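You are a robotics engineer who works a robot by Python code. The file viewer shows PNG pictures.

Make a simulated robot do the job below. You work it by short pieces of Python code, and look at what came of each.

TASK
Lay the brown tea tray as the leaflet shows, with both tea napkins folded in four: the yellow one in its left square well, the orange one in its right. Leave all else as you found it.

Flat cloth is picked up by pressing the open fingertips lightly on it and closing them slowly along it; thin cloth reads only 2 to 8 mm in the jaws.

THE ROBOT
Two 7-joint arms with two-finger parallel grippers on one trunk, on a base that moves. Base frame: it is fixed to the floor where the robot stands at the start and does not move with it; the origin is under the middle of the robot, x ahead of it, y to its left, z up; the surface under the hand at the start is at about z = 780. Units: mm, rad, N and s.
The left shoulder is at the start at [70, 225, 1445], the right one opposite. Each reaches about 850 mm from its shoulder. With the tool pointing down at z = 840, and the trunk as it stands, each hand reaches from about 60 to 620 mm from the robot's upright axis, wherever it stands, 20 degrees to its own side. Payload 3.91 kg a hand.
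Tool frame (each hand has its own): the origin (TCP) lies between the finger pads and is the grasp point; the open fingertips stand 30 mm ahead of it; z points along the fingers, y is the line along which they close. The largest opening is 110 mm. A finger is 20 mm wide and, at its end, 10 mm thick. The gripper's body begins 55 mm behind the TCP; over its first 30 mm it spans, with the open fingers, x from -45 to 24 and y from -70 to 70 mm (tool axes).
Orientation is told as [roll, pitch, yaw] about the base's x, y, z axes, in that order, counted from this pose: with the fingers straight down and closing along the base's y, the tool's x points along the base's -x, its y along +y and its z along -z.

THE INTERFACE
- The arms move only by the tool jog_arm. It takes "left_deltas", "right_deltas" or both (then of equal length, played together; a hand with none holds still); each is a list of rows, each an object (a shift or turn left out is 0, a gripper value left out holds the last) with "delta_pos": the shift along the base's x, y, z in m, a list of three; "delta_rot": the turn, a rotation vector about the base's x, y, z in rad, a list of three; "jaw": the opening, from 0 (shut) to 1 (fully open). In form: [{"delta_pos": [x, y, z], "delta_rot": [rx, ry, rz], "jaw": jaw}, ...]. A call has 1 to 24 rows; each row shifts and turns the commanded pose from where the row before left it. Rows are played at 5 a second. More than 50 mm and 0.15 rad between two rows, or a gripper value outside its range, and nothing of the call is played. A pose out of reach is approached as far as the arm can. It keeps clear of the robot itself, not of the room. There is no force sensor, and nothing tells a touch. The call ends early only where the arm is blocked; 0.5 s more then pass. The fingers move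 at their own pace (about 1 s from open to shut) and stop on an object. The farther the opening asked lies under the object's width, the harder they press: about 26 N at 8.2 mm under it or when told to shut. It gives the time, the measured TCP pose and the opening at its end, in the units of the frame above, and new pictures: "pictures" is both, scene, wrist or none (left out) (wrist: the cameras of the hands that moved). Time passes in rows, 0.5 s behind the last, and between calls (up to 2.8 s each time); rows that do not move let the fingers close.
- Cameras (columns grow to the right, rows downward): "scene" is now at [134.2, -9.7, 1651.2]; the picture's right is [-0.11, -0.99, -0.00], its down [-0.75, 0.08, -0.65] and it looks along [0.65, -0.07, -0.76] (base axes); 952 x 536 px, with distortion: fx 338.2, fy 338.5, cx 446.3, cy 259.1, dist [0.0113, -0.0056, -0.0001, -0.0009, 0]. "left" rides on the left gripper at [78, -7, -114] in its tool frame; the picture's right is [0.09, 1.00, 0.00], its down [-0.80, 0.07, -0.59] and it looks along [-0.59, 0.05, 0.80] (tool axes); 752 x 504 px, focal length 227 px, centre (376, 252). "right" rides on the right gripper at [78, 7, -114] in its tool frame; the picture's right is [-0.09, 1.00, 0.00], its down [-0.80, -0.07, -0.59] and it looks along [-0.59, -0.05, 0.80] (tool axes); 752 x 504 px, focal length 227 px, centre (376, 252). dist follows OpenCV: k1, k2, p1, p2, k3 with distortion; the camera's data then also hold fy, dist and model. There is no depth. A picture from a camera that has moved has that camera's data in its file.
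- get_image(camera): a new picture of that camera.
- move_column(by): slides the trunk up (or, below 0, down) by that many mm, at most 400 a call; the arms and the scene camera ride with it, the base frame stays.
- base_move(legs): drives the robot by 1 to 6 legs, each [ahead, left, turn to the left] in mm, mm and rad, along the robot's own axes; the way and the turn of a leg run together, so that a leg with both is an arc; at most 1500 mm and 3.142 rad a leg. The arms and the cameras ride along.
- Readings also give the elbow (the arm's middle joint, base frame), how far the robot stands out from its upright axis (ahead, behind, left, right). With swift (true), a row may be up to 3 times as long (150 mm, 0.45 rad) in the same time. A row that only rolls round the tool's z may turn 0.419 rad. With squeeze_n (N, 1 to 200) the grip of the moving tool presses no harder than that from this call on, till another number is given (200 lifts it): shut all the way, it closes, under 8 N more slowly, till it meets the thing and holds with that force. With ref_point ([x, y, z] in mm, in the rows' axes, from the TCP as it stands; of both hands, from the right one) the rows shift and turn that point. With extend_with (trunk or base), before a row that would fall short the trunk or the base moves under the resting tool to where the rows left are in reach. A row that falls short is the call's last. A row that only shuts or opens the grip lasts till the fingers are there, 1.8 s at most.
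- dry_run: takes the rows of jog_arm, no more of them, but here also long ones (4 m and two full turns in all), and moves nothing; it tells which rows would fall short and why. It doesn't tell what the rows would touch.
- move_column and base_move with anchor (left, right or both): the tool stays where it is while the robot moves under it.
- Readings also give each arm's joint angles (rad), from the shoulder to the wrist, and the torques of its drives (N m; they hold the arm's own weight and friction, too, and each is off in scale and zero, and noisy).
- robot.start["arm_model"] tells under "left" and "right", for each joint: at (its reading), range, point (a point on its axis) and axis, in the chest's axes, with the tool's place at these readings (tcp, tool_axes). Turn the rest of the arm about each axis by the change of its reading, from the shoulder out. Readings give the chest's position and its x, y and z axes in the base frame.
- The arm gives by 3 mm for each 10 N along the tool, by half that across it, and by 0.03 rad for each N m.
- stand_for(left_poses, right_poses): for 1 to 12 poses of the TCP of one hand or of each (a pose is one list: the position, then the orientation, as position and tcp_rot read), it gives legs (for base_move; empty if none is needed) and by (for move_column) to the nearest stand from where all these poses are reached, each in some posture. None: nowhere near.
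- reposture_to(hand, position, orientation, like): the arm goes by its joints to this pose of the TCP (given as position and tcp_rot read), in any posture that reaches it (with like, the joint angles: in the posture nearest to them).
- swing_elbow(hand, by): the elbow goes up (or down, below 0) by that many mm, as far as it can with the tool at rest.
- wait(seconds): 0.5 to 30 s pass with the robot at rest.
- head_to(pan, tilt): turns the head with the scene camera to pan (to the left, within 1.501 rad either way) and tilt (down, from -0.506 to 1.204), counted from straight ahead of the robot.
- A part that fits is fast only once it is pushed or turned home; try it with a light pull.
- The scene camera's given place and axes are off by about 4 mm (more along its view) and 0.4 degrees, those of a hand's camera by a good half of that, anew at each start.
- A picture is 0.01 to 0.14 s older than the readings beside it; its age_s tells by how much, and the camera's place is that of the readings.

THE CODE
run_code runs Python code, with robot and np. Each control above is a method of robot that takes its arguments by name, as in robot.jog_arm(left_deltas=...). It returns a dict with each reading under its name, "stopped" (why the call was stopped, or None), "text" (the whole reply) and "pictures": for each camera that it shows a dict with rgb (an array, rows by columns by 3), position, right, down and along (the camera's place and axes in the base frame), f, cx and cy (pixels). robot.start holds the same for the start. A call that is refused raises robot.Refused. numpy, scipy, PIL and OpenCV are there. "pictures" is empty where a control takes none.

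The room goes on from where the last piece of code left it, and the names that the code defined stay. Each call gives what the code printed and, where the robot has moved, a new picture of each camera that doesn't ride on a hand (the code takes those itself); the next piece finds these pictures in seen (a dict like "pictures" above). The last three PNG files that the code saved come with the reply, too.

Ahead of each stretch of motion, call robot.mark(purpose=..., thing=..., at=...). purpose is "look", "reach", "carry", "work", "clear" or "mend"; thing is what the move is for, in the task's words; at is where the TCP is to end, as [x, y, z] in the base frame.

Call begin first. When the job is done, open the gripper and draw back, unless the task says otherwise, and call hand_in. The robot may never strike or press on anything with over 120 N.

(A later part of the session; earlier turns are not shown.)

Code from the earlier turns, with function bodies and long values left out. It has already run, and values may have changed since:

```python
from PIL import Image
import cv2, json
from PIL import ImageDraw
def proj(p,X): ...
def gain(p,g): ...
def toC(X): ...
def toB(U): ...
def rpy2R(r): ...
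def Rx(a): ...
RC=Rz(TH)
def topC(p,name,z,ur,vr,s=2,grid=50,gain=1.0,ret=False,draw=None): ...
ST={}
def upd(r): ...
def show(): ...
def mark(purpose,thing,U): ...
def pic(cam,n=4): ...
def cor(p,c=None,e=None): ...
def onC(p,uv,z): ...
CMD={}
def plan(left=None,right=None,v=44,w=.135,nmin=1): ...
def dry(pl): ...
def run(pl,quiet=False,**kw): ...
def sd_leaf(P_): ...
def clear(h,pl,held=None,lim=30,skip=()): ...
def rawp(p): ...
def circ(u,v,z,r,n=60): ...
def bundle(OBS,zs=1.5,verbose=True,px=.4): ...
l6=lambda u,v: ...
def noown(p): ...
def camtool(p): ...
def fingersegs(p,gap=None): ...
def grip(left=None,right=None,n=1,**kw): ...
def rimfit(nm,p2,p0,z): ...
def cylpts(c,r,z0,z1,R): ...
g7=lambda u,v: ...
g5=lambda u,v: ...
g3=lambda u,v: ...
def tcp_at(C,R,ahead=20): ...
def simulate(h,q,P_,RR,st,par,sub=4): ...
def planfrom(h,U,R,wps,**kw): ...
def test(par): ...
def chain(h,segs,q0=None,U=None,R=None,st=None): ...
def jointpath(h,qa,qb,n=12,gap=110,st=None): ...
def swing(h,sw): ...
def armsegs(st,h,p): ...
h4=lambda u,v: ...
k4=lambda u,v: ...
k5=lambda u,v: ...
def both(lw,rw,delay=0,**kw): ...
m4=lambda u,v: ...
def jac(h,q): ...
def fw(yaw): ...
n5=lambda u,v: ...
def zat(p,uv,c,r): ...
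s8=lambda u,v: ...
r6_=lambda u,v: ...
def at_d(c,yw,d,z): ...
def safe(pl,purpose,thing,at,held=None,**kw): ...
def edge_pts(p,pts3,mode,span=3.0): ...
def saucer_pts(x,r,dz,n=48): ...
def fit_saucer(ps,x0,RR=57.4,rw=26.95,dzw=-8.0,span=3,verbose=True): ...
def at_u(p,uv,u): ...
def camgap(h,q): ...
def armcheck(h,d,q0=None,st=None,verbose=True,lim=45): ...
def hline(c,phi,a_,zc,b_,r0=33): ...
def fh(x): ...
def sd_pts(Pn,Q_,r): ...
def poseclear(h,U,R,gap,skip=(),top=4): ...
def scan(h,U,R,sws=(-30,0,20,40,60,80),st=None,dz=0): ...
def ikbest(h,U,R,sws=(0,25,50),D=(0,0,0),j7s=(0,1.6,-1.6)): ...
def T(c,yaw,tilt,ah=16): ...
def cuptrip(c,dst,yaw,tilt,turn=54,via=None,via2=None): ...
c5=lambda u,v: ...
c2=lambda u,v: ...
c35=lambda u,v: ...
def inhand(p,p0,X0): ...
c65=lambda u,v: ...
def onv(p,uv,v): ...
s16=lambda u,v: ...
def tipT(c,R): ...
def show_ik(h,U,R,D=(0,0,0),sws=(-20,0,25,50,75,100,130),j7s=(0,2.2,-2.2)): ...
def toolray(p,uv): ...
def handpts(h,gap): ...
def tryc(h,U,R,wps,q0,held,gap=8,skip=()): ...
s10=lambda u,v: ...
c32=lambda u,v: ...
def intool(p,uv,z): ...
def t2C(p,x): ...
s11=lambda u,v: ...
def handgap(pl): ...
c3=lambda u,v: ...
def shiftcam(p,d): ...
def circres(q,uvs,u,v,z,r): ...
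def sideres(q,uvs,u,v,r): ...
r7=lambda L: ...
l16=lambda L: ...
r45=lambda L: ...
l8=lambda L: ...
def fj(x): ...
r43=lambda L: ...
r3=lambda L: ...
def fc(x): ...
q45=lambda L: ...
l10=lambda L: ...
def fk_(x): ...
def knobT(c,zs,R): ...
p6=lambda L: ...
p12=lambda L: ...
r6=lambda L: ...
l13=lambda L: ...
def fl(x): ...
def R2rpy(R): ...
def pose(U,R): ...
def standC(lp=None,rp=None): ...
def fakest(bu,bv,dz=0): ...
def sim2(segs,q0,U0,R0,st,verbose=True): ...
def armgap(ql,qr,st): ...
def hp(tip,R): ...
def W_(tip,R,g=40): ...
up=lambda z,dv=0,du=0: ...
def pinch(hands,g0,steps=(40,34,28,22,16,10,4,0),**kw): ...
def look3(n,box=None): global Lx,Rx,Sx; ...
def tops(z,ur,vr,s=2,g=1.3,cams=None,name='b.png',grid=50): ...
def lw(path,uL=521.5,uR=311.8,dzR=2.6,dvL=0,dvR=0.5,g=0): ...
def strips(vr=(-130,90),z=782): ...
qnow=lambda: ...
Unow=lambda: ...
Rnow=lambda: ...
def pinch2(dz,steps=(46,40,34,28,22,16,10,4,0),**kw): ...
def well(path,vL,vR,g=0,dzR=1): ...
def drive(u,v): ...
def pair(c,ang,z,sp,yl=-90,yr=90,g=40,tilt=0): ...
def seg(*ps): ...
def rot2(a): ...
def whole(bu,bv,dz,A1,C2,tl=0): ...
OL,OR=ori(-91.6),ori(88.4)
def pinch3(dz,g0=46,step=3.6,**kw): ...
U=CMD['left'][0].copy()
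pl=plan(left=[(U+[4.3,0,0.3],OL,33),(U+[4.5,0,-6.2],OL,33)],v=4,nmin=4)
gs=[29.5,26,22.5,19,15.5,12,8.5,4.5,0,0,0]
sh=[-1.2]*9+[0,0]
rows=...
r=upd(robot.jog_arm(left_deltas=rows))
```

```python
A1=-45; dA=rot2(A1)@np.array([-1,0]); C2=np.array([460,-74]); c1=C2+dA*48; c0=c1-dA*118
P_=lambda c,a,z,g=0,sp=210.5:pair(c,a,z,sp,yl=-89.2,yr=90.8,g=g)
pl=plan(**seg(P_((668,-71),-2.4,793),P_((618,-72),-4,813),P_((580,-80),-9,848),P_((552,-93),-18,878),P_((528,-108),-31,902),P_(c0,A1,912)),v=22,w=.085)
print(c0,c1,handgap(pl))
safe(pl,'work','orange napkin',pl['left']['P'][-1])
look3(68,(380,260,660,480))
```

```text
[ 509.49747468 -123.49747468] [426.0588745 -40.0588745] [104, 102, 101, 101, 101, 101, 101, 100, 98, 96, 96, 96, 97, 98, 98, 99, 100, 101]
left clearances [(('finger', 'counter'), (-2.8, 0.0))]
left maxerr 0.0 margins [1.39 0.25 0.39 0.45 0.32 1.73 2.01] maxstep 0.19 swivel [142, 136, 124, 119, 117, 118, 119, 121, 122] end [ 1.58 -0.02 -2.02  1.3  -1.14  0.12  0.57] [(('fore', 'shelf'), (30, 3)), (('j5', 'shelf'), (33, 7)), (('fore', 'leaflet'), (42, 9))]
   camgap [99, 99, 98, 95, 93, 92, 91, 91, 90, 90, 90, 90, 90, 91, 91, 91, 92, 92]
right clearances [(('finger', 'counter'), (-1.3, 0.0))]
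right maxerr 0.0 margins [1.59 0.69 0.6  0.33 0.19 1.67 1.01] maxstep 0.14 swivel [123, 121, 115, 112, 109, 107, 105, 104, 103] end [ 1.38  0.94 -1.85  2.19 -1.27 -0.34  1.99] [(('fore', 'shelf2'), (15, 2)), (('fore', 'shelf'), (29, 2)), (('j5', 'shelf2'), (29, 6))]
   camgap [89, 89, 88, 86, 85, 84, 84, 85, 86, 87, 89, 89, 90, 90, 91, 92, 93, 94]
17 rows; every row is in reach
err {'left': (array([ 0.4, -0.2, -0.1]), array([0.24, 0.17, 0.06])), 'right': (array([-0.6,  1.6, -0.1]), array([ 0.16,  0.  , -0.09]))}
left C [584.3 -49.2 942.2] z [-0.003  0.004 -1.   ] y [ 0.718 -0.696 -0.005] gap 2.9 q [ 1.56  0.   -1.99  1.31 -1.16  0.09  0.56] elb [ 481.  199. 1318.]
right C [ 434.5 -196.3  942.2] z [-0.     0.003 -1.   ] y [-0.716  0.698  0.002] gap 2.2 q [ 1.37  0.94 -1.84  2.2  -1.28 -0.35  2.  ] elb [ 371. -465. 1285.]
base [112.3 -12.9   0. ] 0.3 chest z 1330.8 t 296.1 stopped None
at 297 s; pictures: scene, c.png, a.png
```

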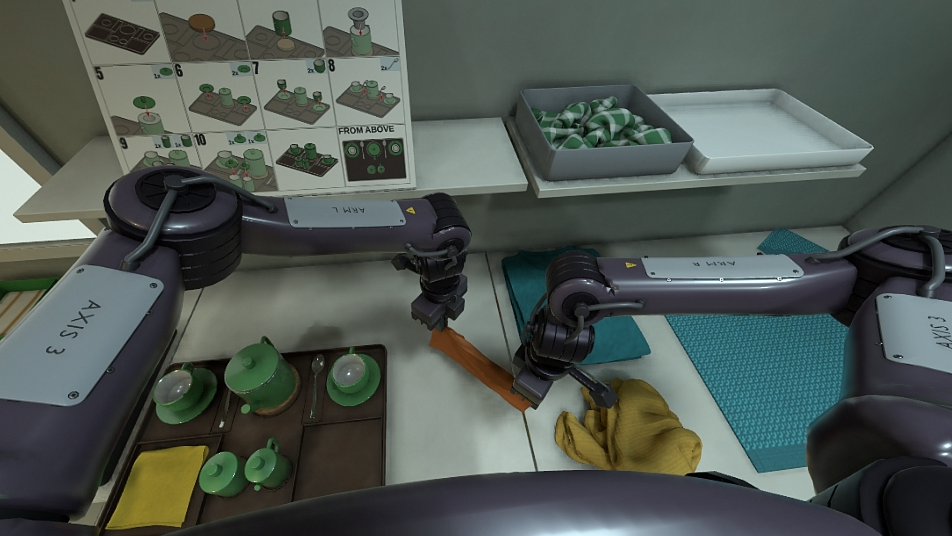

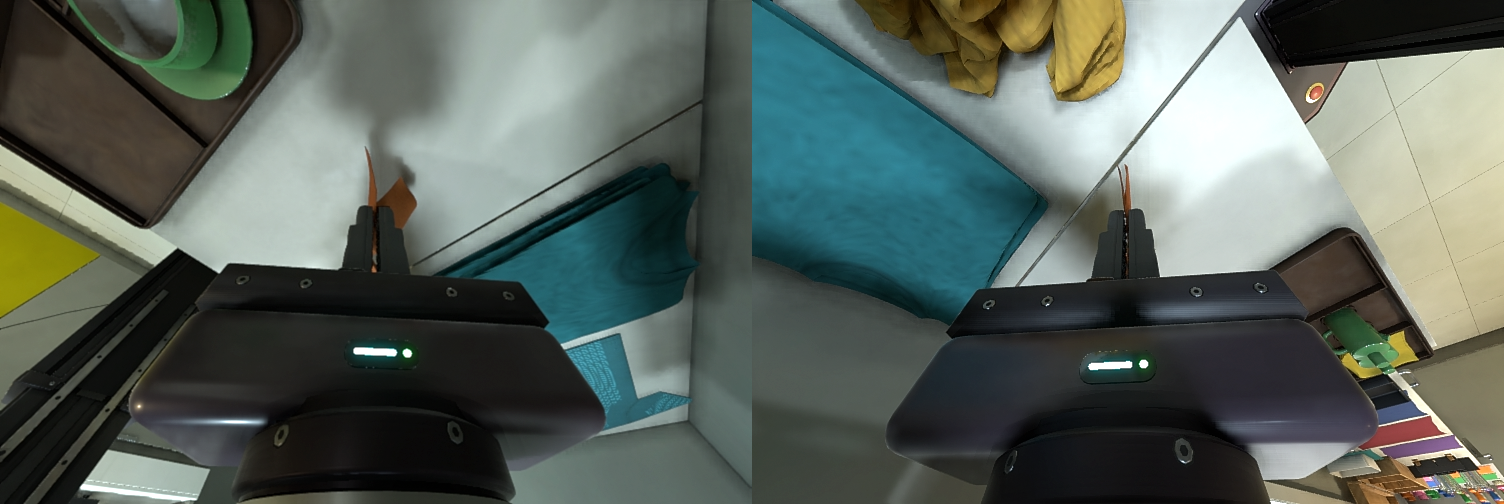

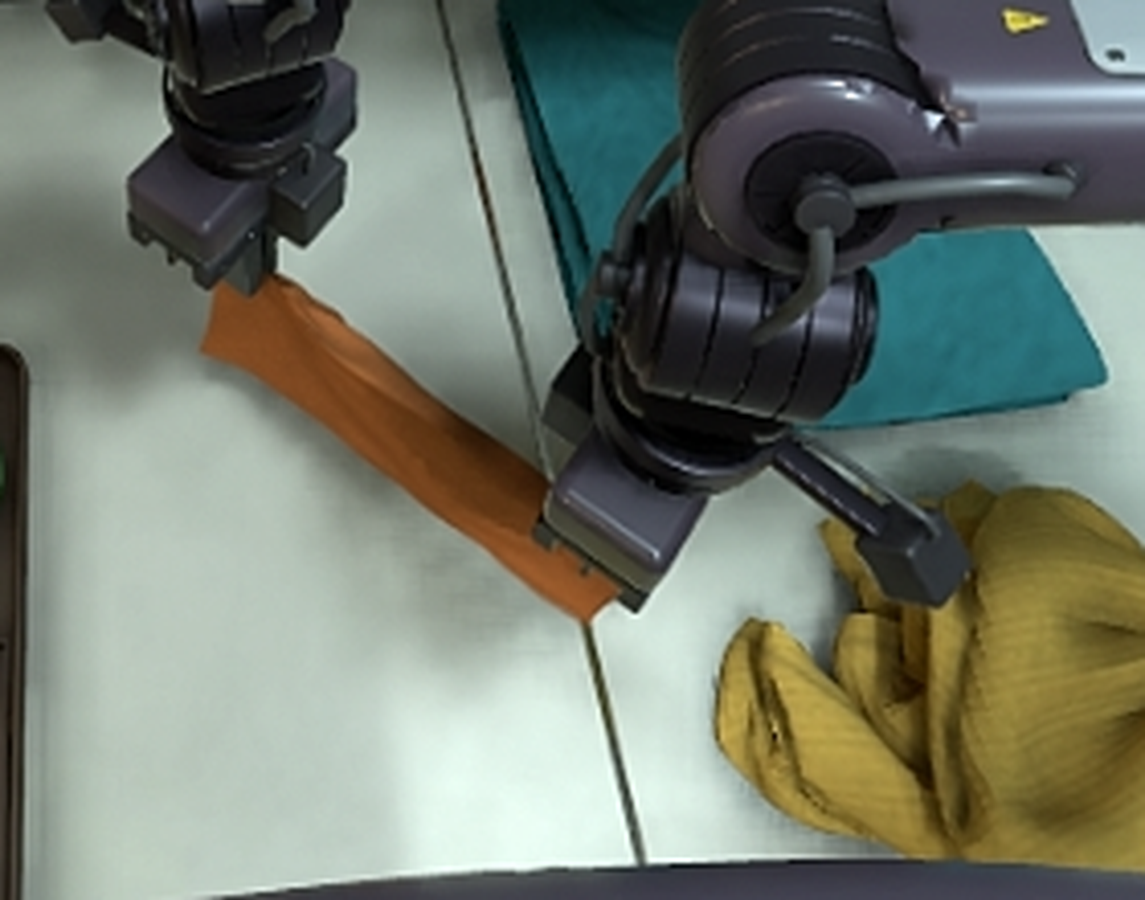

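```python
a=Image.fromarray(gain(Lx,1.6)['rgb']).crop((316,130,446,290)).resize((780,960),Image.LANCZOS)
b=Image.fromarray(gain(Rx,1.3)['rgb']).crop((310,135,440,295)).resize((780,960),Image.LANCZOS)
I=Image.new('RGB',(1560,960)); I.paste(a,(0,0)); I.paste(b,(780,0)); I.save('b.png')
Uh=toC(ST['left_position']); ex=rot2(A1)@np.array([0,1]);
for z in (800,810,820):
    out=[]
    for uv in ([365,147],[402,178],[416,203]):
        X=onC(Lx,uv,z)[:2]-Uh[:2]; out.append((round(X@ex),round(X@dA)))
    Ur=toC(ST['right_position'])
    for uv in ([373.5,165],[367,168]):
        X=onC(Rx,uv,z)[:2]-Ur[:2]; out.append((round(X@ex),round(X@dA)))
    print(z,out)
```

```text
800 [(24, 15), (-4, -30), (-33, -52), (-6, -1), (-4, -8)]
810 [(26, 14), (-1, -28), (-28, -50), (-9, -1), (-6, -8)]
820 [(28, 14), (2, -27), (-24, -48), (-12, 0), (-9, -7)]
at 297 s; pictures: b.png
```

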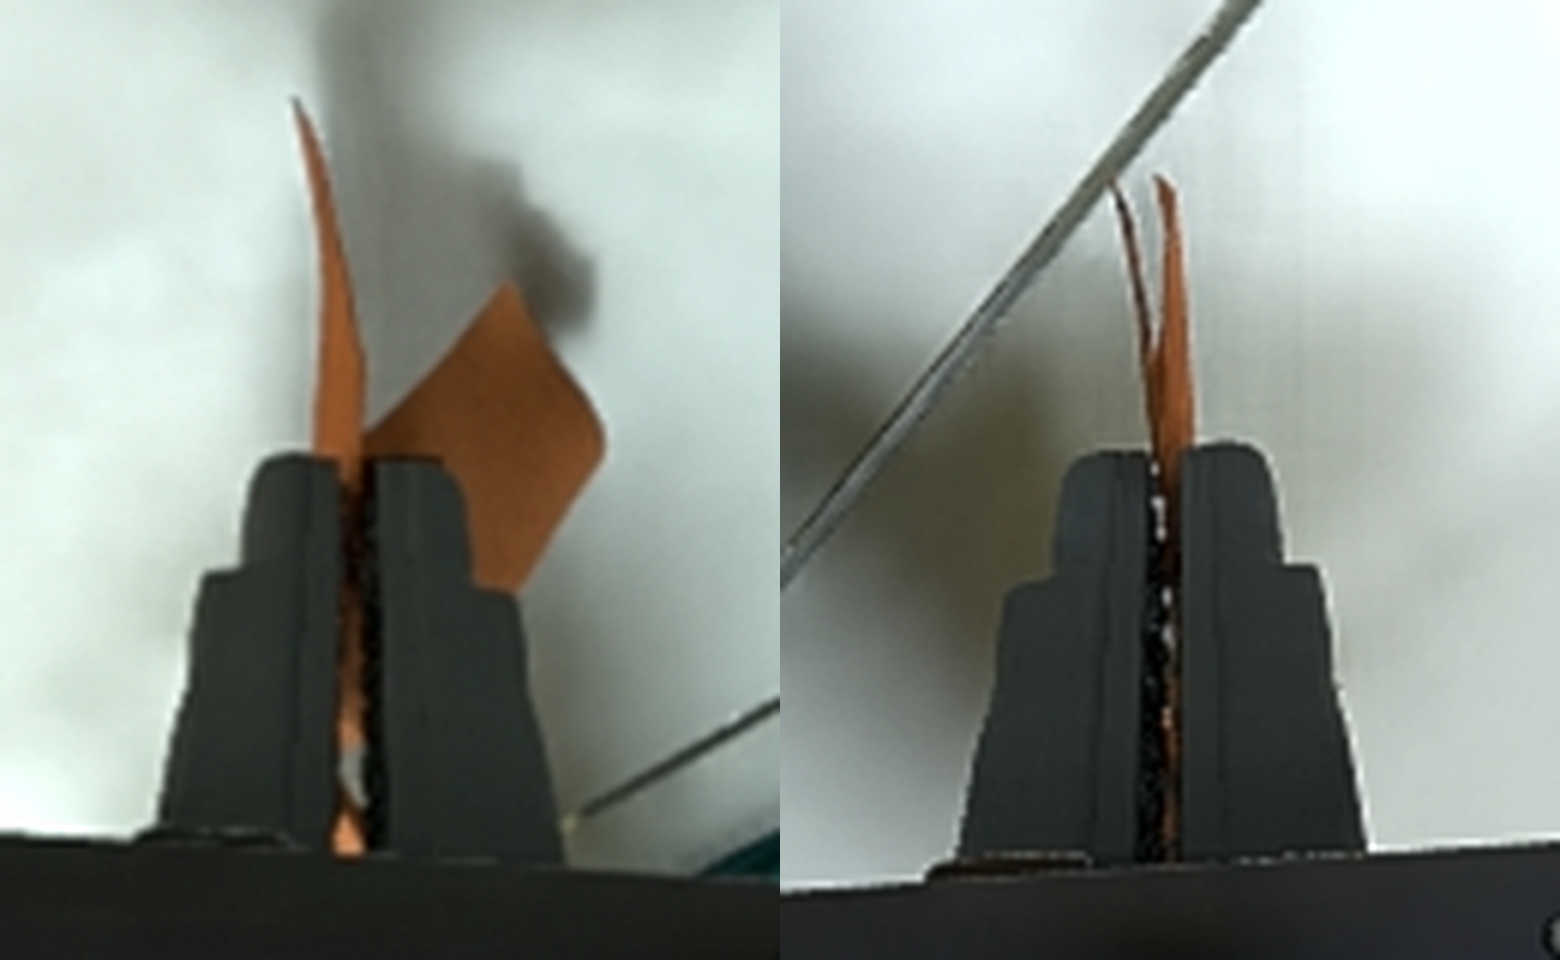

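```python
ex=rot2(A1)@np.array([0,1]); c0s=c0-7*ex
def Pz(c,z,dzl=0,dzr=0.8):
    a,b=P_(c,A1,z,sp=211); return (a[0]+[0,0,dzl],a[1],a[2]),(b[0]+[0,0,dzr],b[1],b[2])
pl=plan(**seg(Pz(c0s+2*dA,894),Pz(c0s+30*dA,879),Pz(c0s+112*dA,792),Pz(c0s+120*dA,785.8)),v=17)
print(handgap(pl)); print(poseclear('left',pl['left']['P'][-1],pl['left']['R'][-1].as_matrix(),46))
safe(pl,'work','orange napkin',pl['left']['P'][-1])
look3(69,(340,300,580,500))
tops(782,(290,610),(-230,90),s=2.4,grid=20,g=1.4)
```

```text
[101, 101, 101, 101, 101, 101, 101, 101, 101, 101, 101, 101, 101, 101]
[(6.1, 'finger', 'counter'), (16.9, 'finger', 'tray'), (54.0, 'finger', 'saucerR'), (64.0, 'body', 'cup1')]
left clearances [(('finger', 'counter'), (6.1, 13.0))]
left maxerr 0.0 margins [1.41 0.38 0.39 0.98 0.3  1.81 2.41] maxstep 0.06 swivel [121, 121, 121, 120, 119, 118, 118, 118, 118, 117, 117, 117, 117, 117] end [ 1.35  0.2  -2.17  1.53 -0.92 -0.2   0.56] [(('j5', 'shelf'), (45, 1))]
   camgap [90, 90, 90, 88, 87, 85, 84, 82, 81, 80, 78, 77, 76, 76]
right clearances [(('finger', 'counter'), (6.9, 13.0))]
right maxerr 0.0 margins [1.6  0.99 0.55 0.31 0.18 1.32 0.92] maxstep 0.04 swivel [103, 104, 104, 104, 103, 102, 101, 99, 98, 97, 95, 93, 92, 91] end [ 1.04  0.59 -2.01  1.98 -1.02 -0.69  2.08] []
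   camgap [94, 94, 95, 95, 96, 97, 97, 97, 97, 97, 97, 97, 97, 97]
13 rows; every row is in reach
err {'left': (array([-1.5,  0.7,  0.2]), array([0.16, 0.08, 0.18])), 'right': (array([0.2, 2. , 0.5]), array([ 0.16,  0.  , -0.09]))}
left C [492.8  31.7 816.3] z [-0.001  0.003 -1.   ] y [ 0.719 -0.695 -0.003] gap 2.9 q [ 1.34  0.2  -2.17  1.54 -0.92 -0.21  0.57] elb [ 467.  261. 1257.]
right C [ 345.3 -116.2  817.4] z [-0.     0.003 -1.   ] y [-0.716  0.698  0.002] gap 2.2 q [ 1.02  0.59 -2.    1.99 -1.03 -0.71  2.08] elb [ 399. -389. 1190.]
base [112.3 -12.9   0. ] 0.3 chest z 1331.9 t 300.0 stopped None
at 300 s; pictures: scene, c.png, a.png, b.png
```

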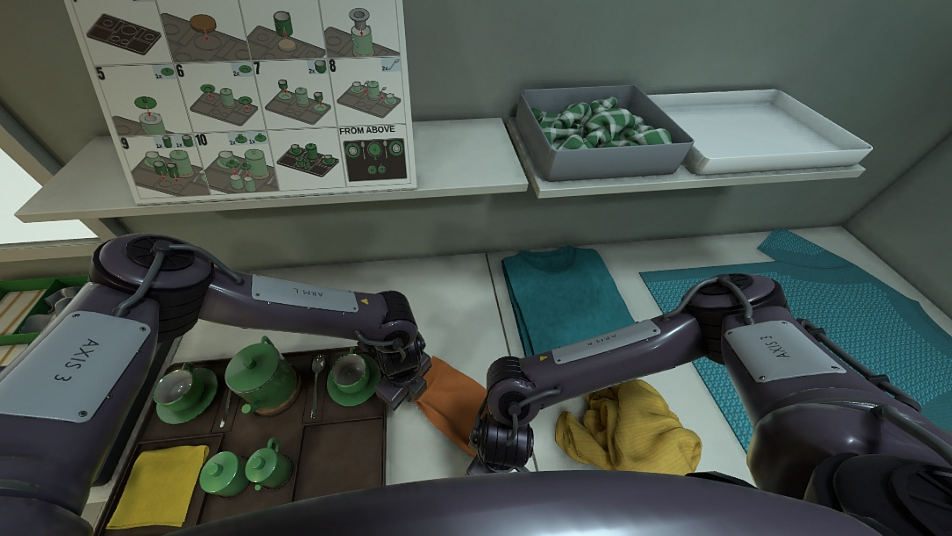

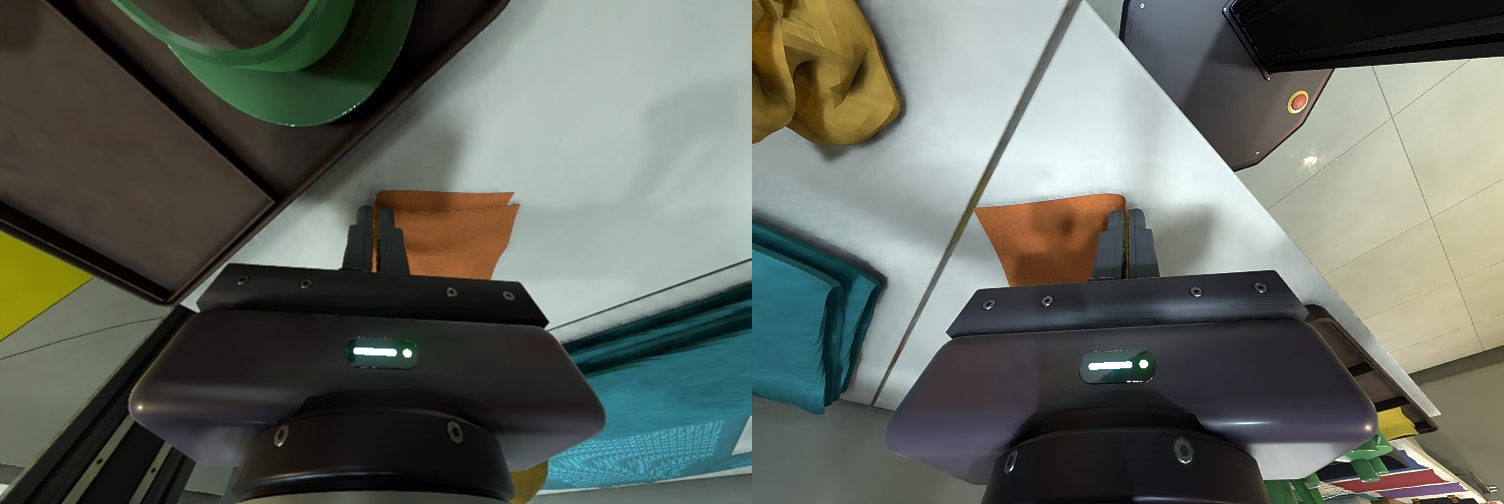

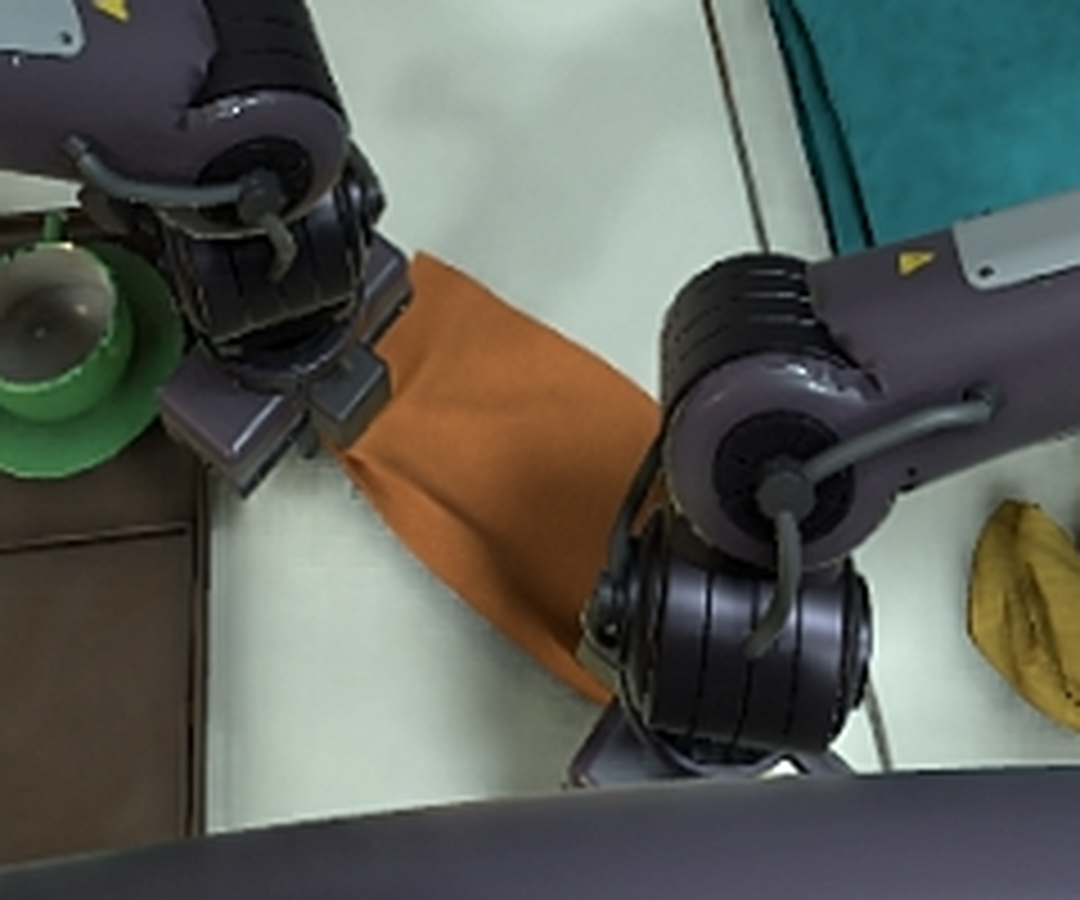

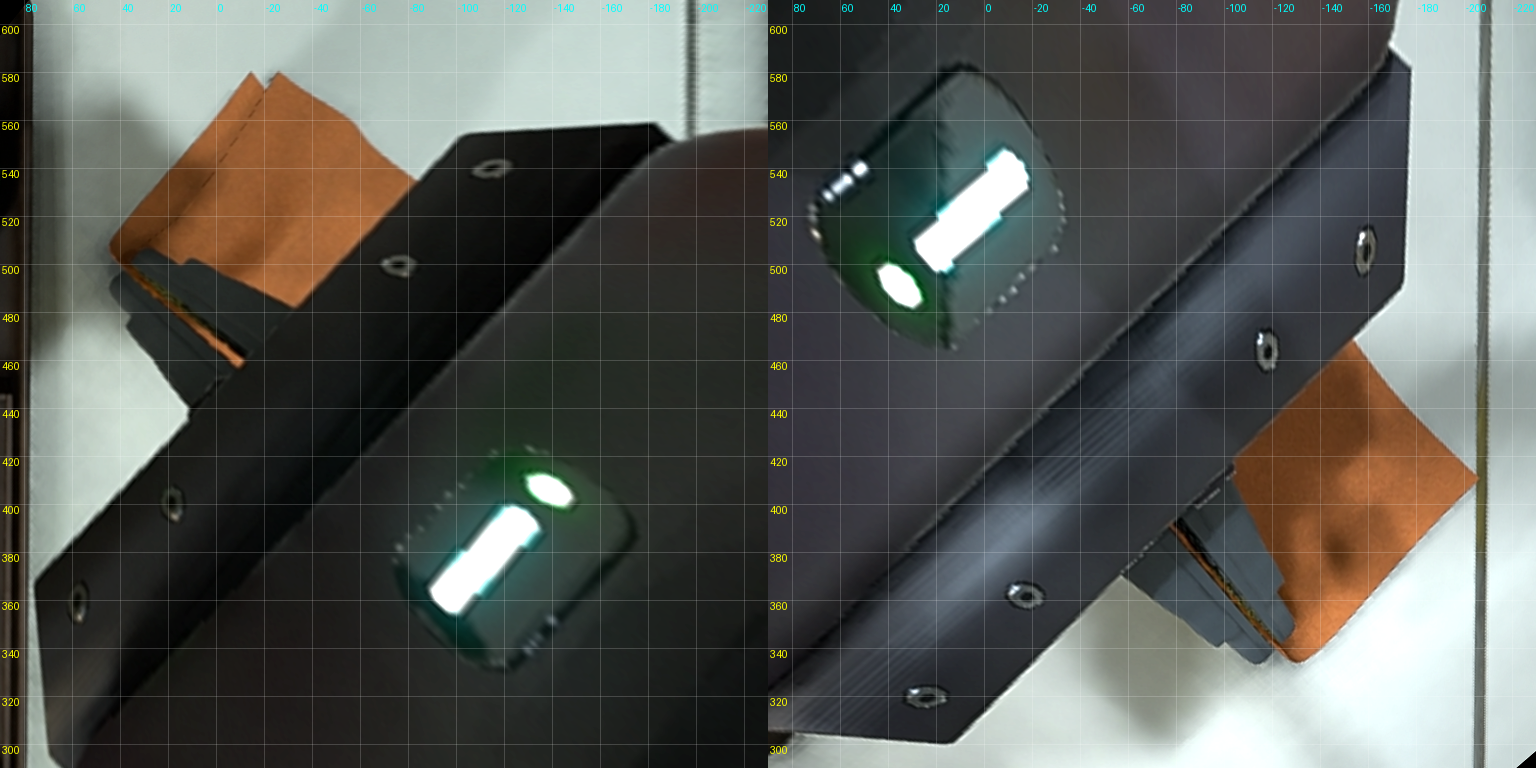

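```python
mark('clear','orange napkin',CMD['left'][0])
grip(left=46,right=46,n=2)
look3(70,(340,300,580,500))
tops(782,(290,610),(-230,90),s=2.4,grid=20,g=1.4)
```

```text
gaps 46.5 45.9 None
at 302 s; pictures: scene, c.png, a.png, b.png
```

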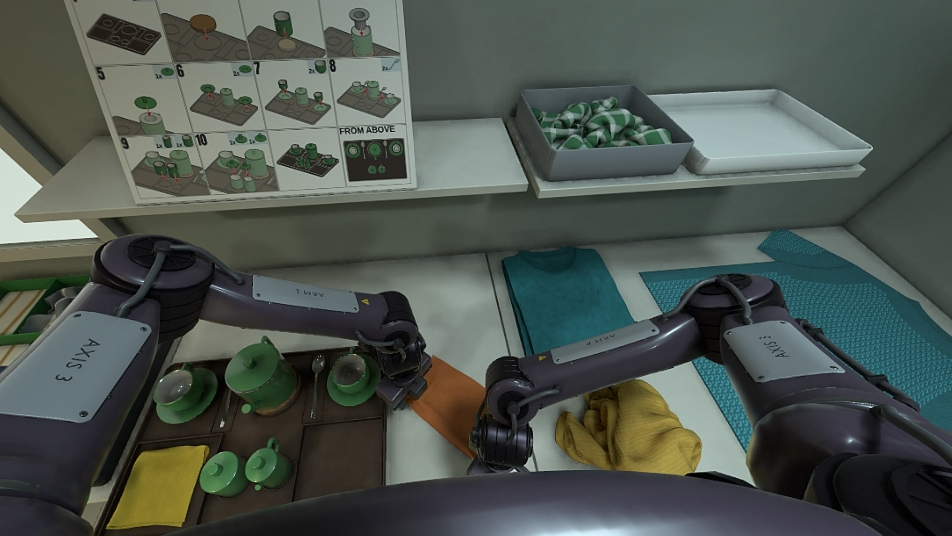

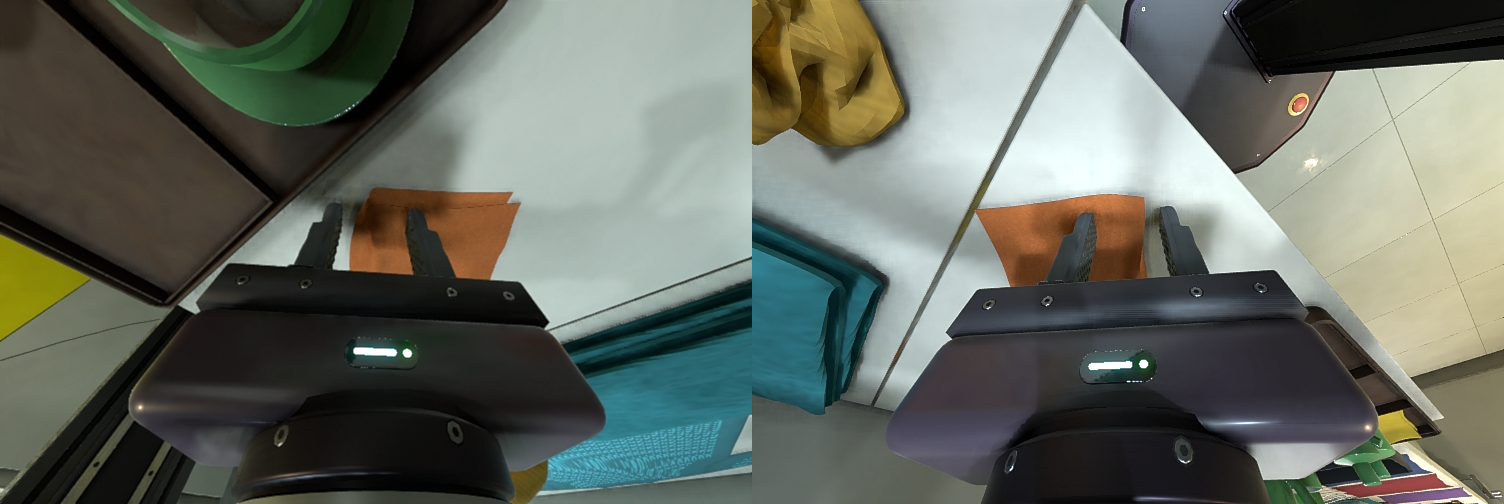

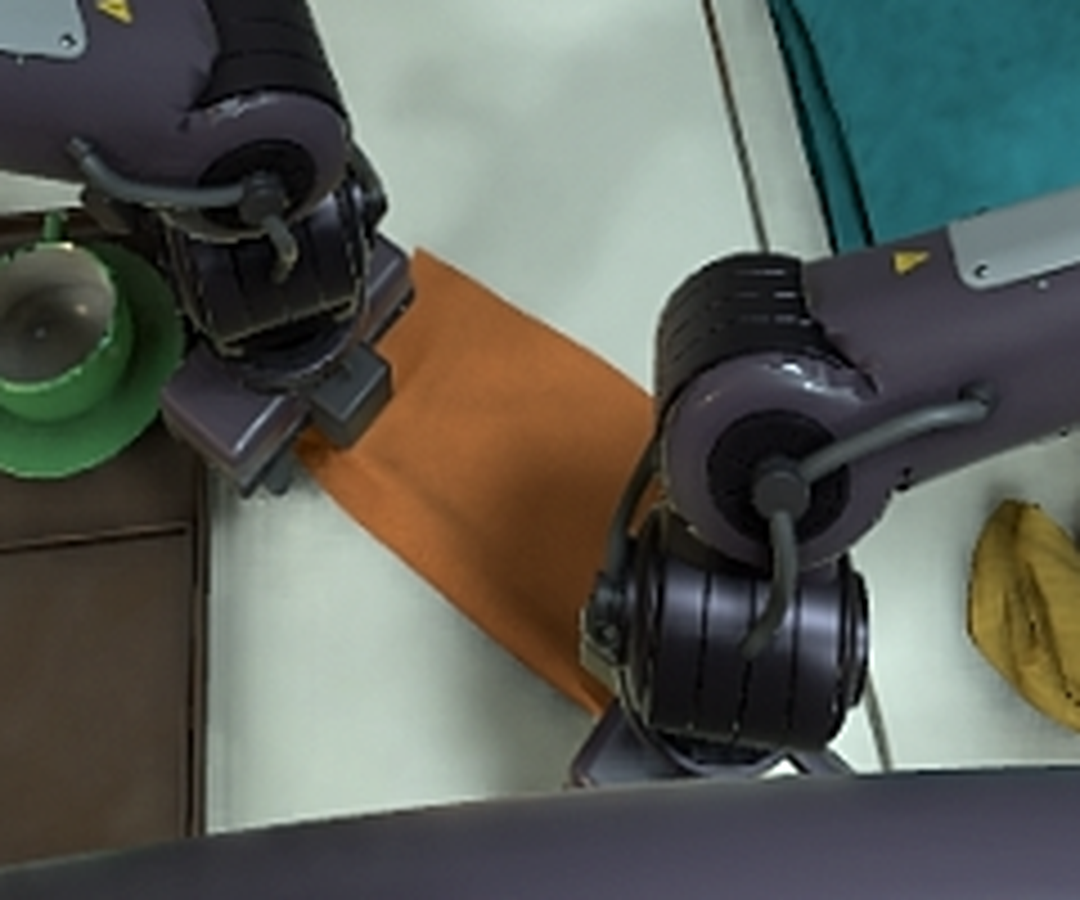

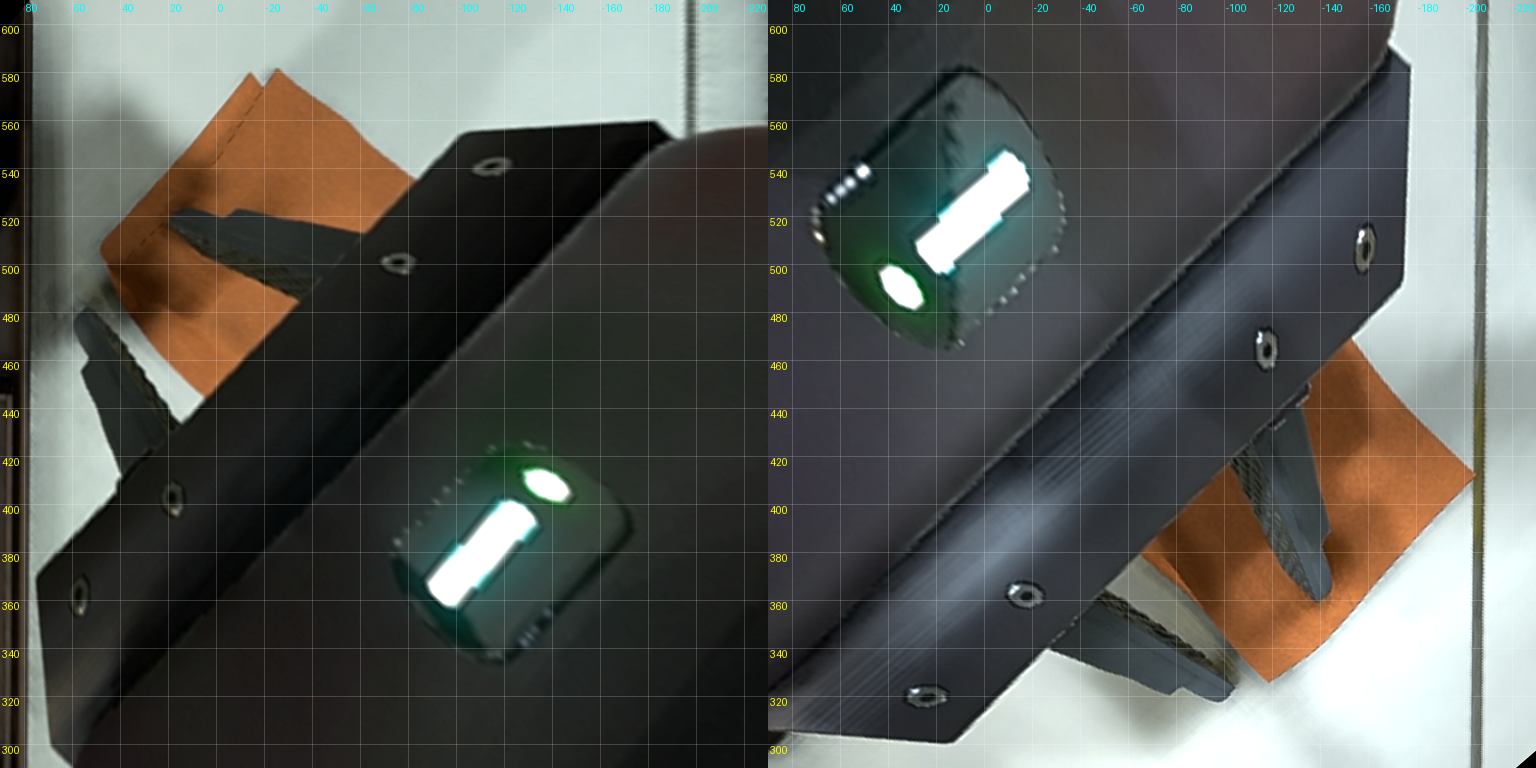

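```python
Lq=pic('left',10)
Image.fromarray(gain(Lq,1.9)['rgb']).crop((325,170,535,290)).resize((1575,900),Image.BICUBIC).save('b.png')
Sq=pic('scene',12)
Image.fromarray(gain(Sq,1.5)['rgb']).crop((385,345,505,465)).resize((1080,1080),Image.BICUBIC).save('a.png')
```

```text
at 302 s; pictures: b.png, a.png
```

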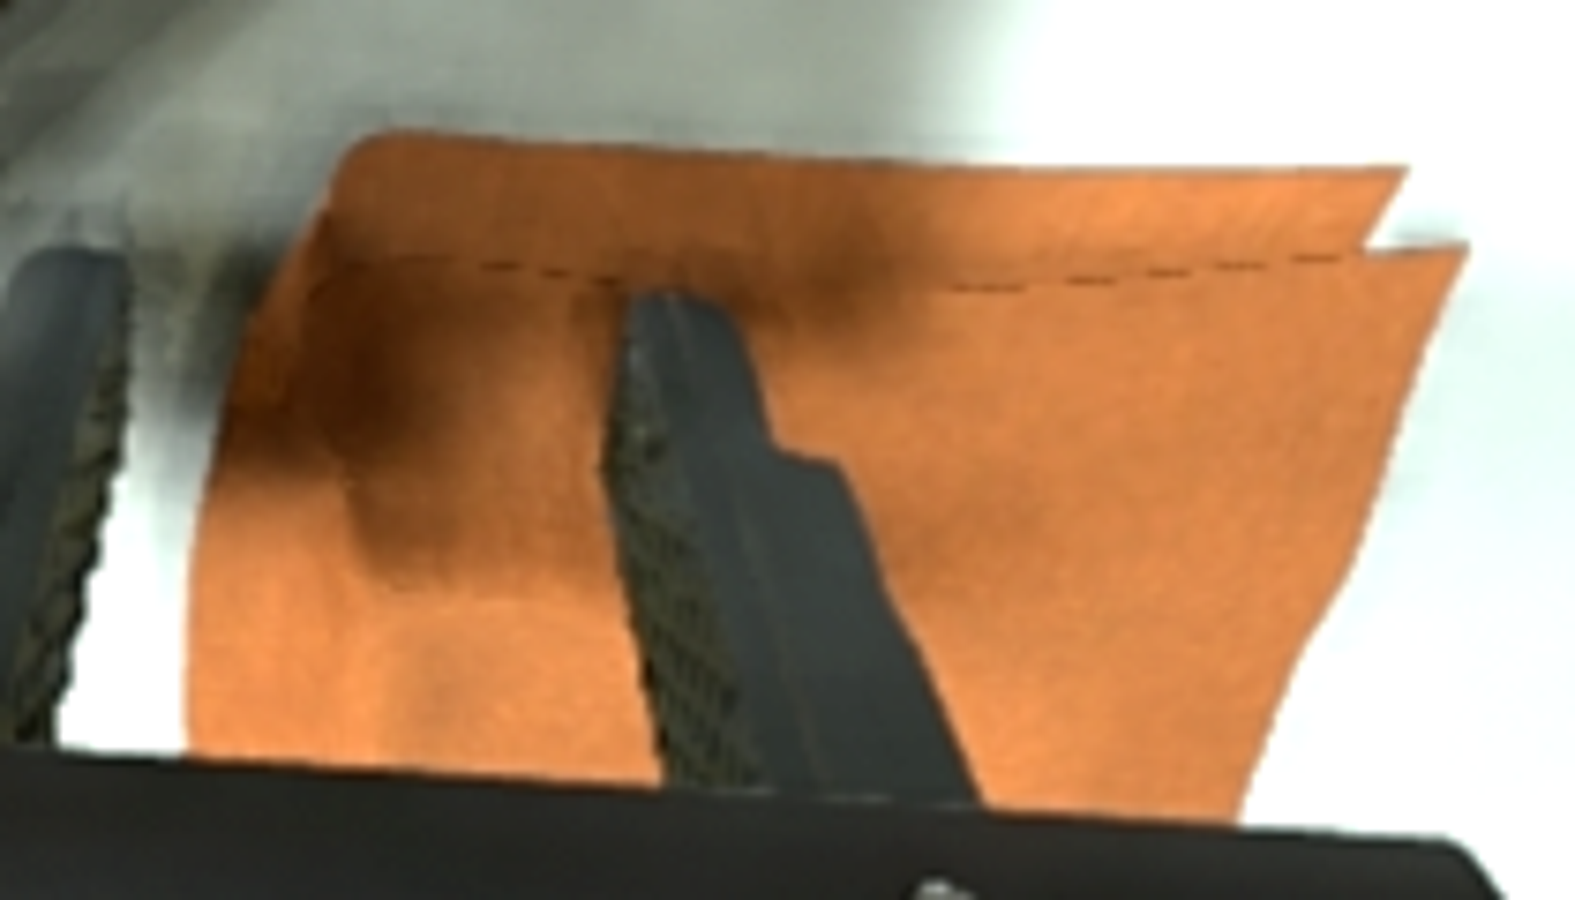

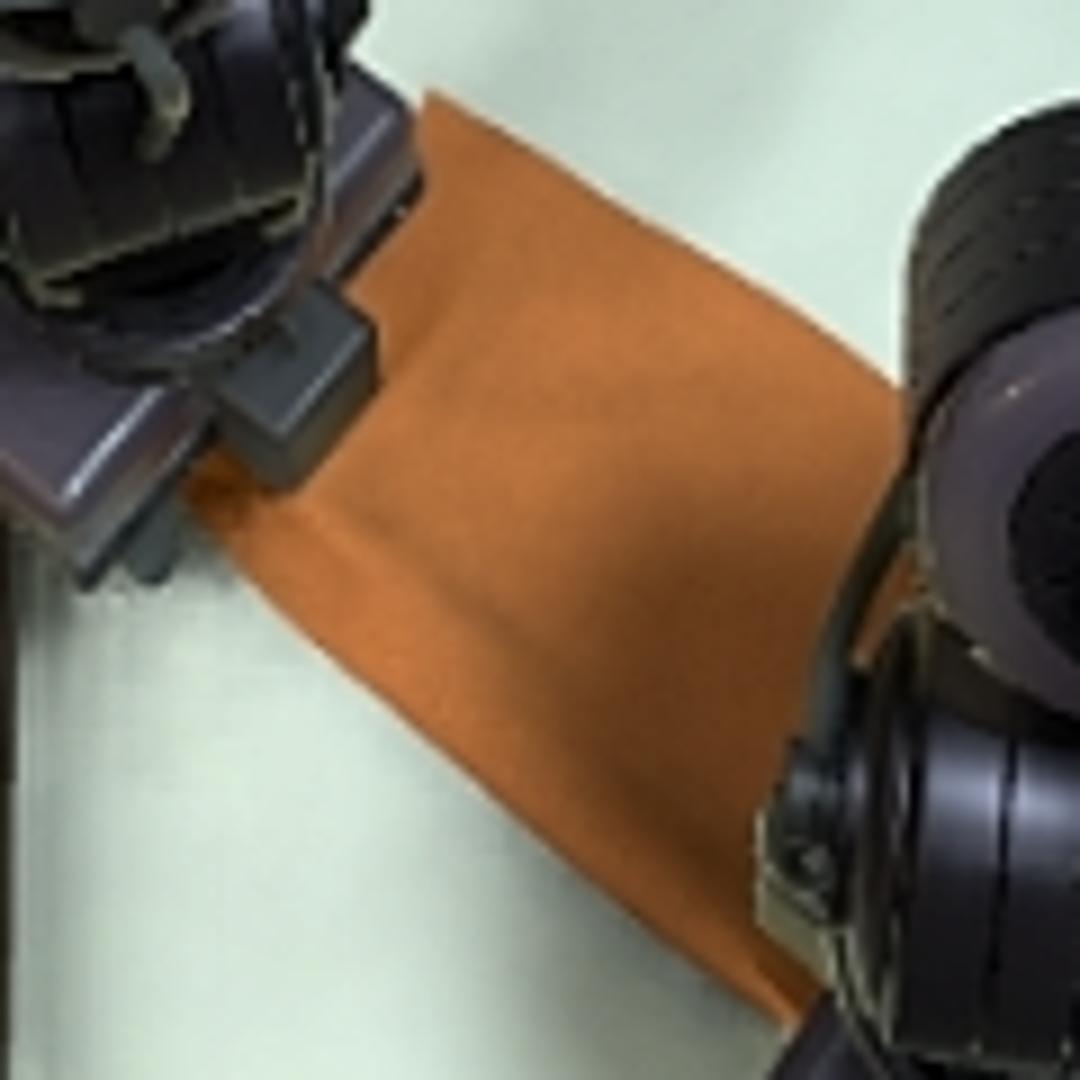

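```python
C2=np.array([453.,-71.]); A2=46.5; cN=c0s+120*dA
pl=plan(**seg(pair(cN+4*dA,A1,812,211,yl=-89.2,yr=90.8,g=46),pair((C2+cN)/2,-22,828,195,g=46,tilt=2),pair(C2,2,828,165,g=46,tilt=5),pair(C2,28,818,120,g=46,tilt=9),pair(C2,A2,802,96,g=46,tilt=10)))
print(handgap(pl))
safe(pl,'reach','orange napkin',pl['left']['P'][-1])
look3(71,(340,300,580,500))
def topR(p,c,ang,z,ar,br,s=3,g=1.4,grid=10):
    "top view in axes turned by ang about c: a = turned u (up), b = turned v (left)"
    q=cor(p); a=ar[1]-(np.arange(int((ar[1]-ar[0])*s))+.5)/s; b=br[1]-(np.arange(int((br[1]-br[0])*s))+.5)/s
    B,A_=np.meshgrid(b,a); X=np.stack([A_,B],-1)@rot2(ang).T+c
    uv=proj(q,toB(np.concatenate([X,np.full_like(A_,z)[...,None]],-1))).astype(np.float32)
    I=Image.fromarray(np.clip(cv2.remap(p['rgb'],uv[...,0],uv[...,1],cv2.INTER_CUBIC).astype(float)*g,0,255).astype(np.uint8)); D=ImageDraw.Draw(I,'RGBA')
    for x in range(int(np.ceil(ar[0]/grid))*grid,int(ar[1])+1,grid):
        r=(ar[1]-x)*s;D.line([(0,r),(I.width,r)],fill=(255,255,255,40));D.text((2,r),str(x),fill=(255,255,0))
    for y in range(int(np.ceil(br[0]/grid))*grid,int(br[1])+1,grid):
        cc=(br[1]-y)*s;D.line([(cc,0),(cc,I.height)],fill=(255,255,255,40));D.text((cc+2,2),str(y),fill=(0,255,255))
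    return I
def topsR(z=783,s=3.4):
    ims=[topR(Lx,C2,A2,z,(-145,145),(-50,90),s),topR(Rx,C2,A2,z,(-145,145),(-90,50),s),topR(Sx,C2,A2,z,(-145,145),(-90,90),s)]
    I=Image.new('RGB',(sum(i.width for i in ims),ims[0].height)); x=0
    for i in ims: I.paste(i,(x,0)); x+=i.width
    I.save('b.png')
topsR()
def tipsR():
    for h in CMD:
        T=toC(ST[h+'_position'])+RC.T@rpy2R(ST[h+'_tcp_rot'])@np.array([0,0,30.3]); print(h,'tip',(rot2(-A2)@(T[:2]-C2)).round(1),T[2].round(1))
tipsR()
```

```text
[101, 101, 101, 99, 99, 98, 95, 91, 89, 82, 72, 62, 53, 45, 39, 37]
left clearances [(('finger', 'counter'), (6.1, 0.0)), (('finger', 'tray'), (16.9, 0.0))]
left maxerr 0.0 margins [1.57 0.6  0.4  0.71 0.43 1.33 0.85] maxstep 0.13 swivel [117, 115, 111, 107, 102, 96, 91, 86] end [ 1.04  0.26 -1.88  1.74 -1.03 -0.68  2.15] []
   camgap [75, 76, 76, 77, 79, 81, 83, 86, 88, 90, 91, 93, 95, 97, 98, 99]
right clearances [(('finger', 'counter'), (6.9, 0.0))]
right maxerr 0.0 margins [1.62 0.89 0.47 0.43 0.34 1.3  0.89] maxstep 0.21 swivel [89, 90, 99, 104, 108, 110, 112, 114] end [ 1.34  0.48 -2.1   1.63 -0.89 -0.07  0.31] []
   camgap [97, 98, 98, 94, 91, 88, 84, 80, 77, 76, 76, 77, 78, 79, 80, 80]
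15 rows; every row is in reach
err {'left': (array([0.1, 1. , 0.1]), array([-0.06,  0.1 , -0.02])), 'right': (array([0.2, 2.3, 0.2]), array([ 0.3 ,  0.15, -0.05]))}
left C [414.5 -33.3 833.6] z [ 0.124 -0.121 -0.985] y [ 0.689  0.725 -0.002] gap 46.5 q [ 1.05  0.26 -1.88  1.75 -1.03 -0.68  2.17] elb [ 433.  277. 1179.]
right C [ 491.8 -105.3  833.7] z [-0.128  0.125 -0.984] y [-0.689 -0.725 -0.002] gap 45.9 q [ 1.35  0.49 -2.1   1.65 -0.89 -0.08  0.32] elb [ 448. -358. 1263.]
base [112.3 -12.9   0. ] 0.3 chest z 1331.6 t 305.7 stopped None
left tip [ 0.8 48.6] 803.8
right tip [  1.9 -46.4] 803.9
at 306 s; pictures: scene, c.png, a.png, b.png
```

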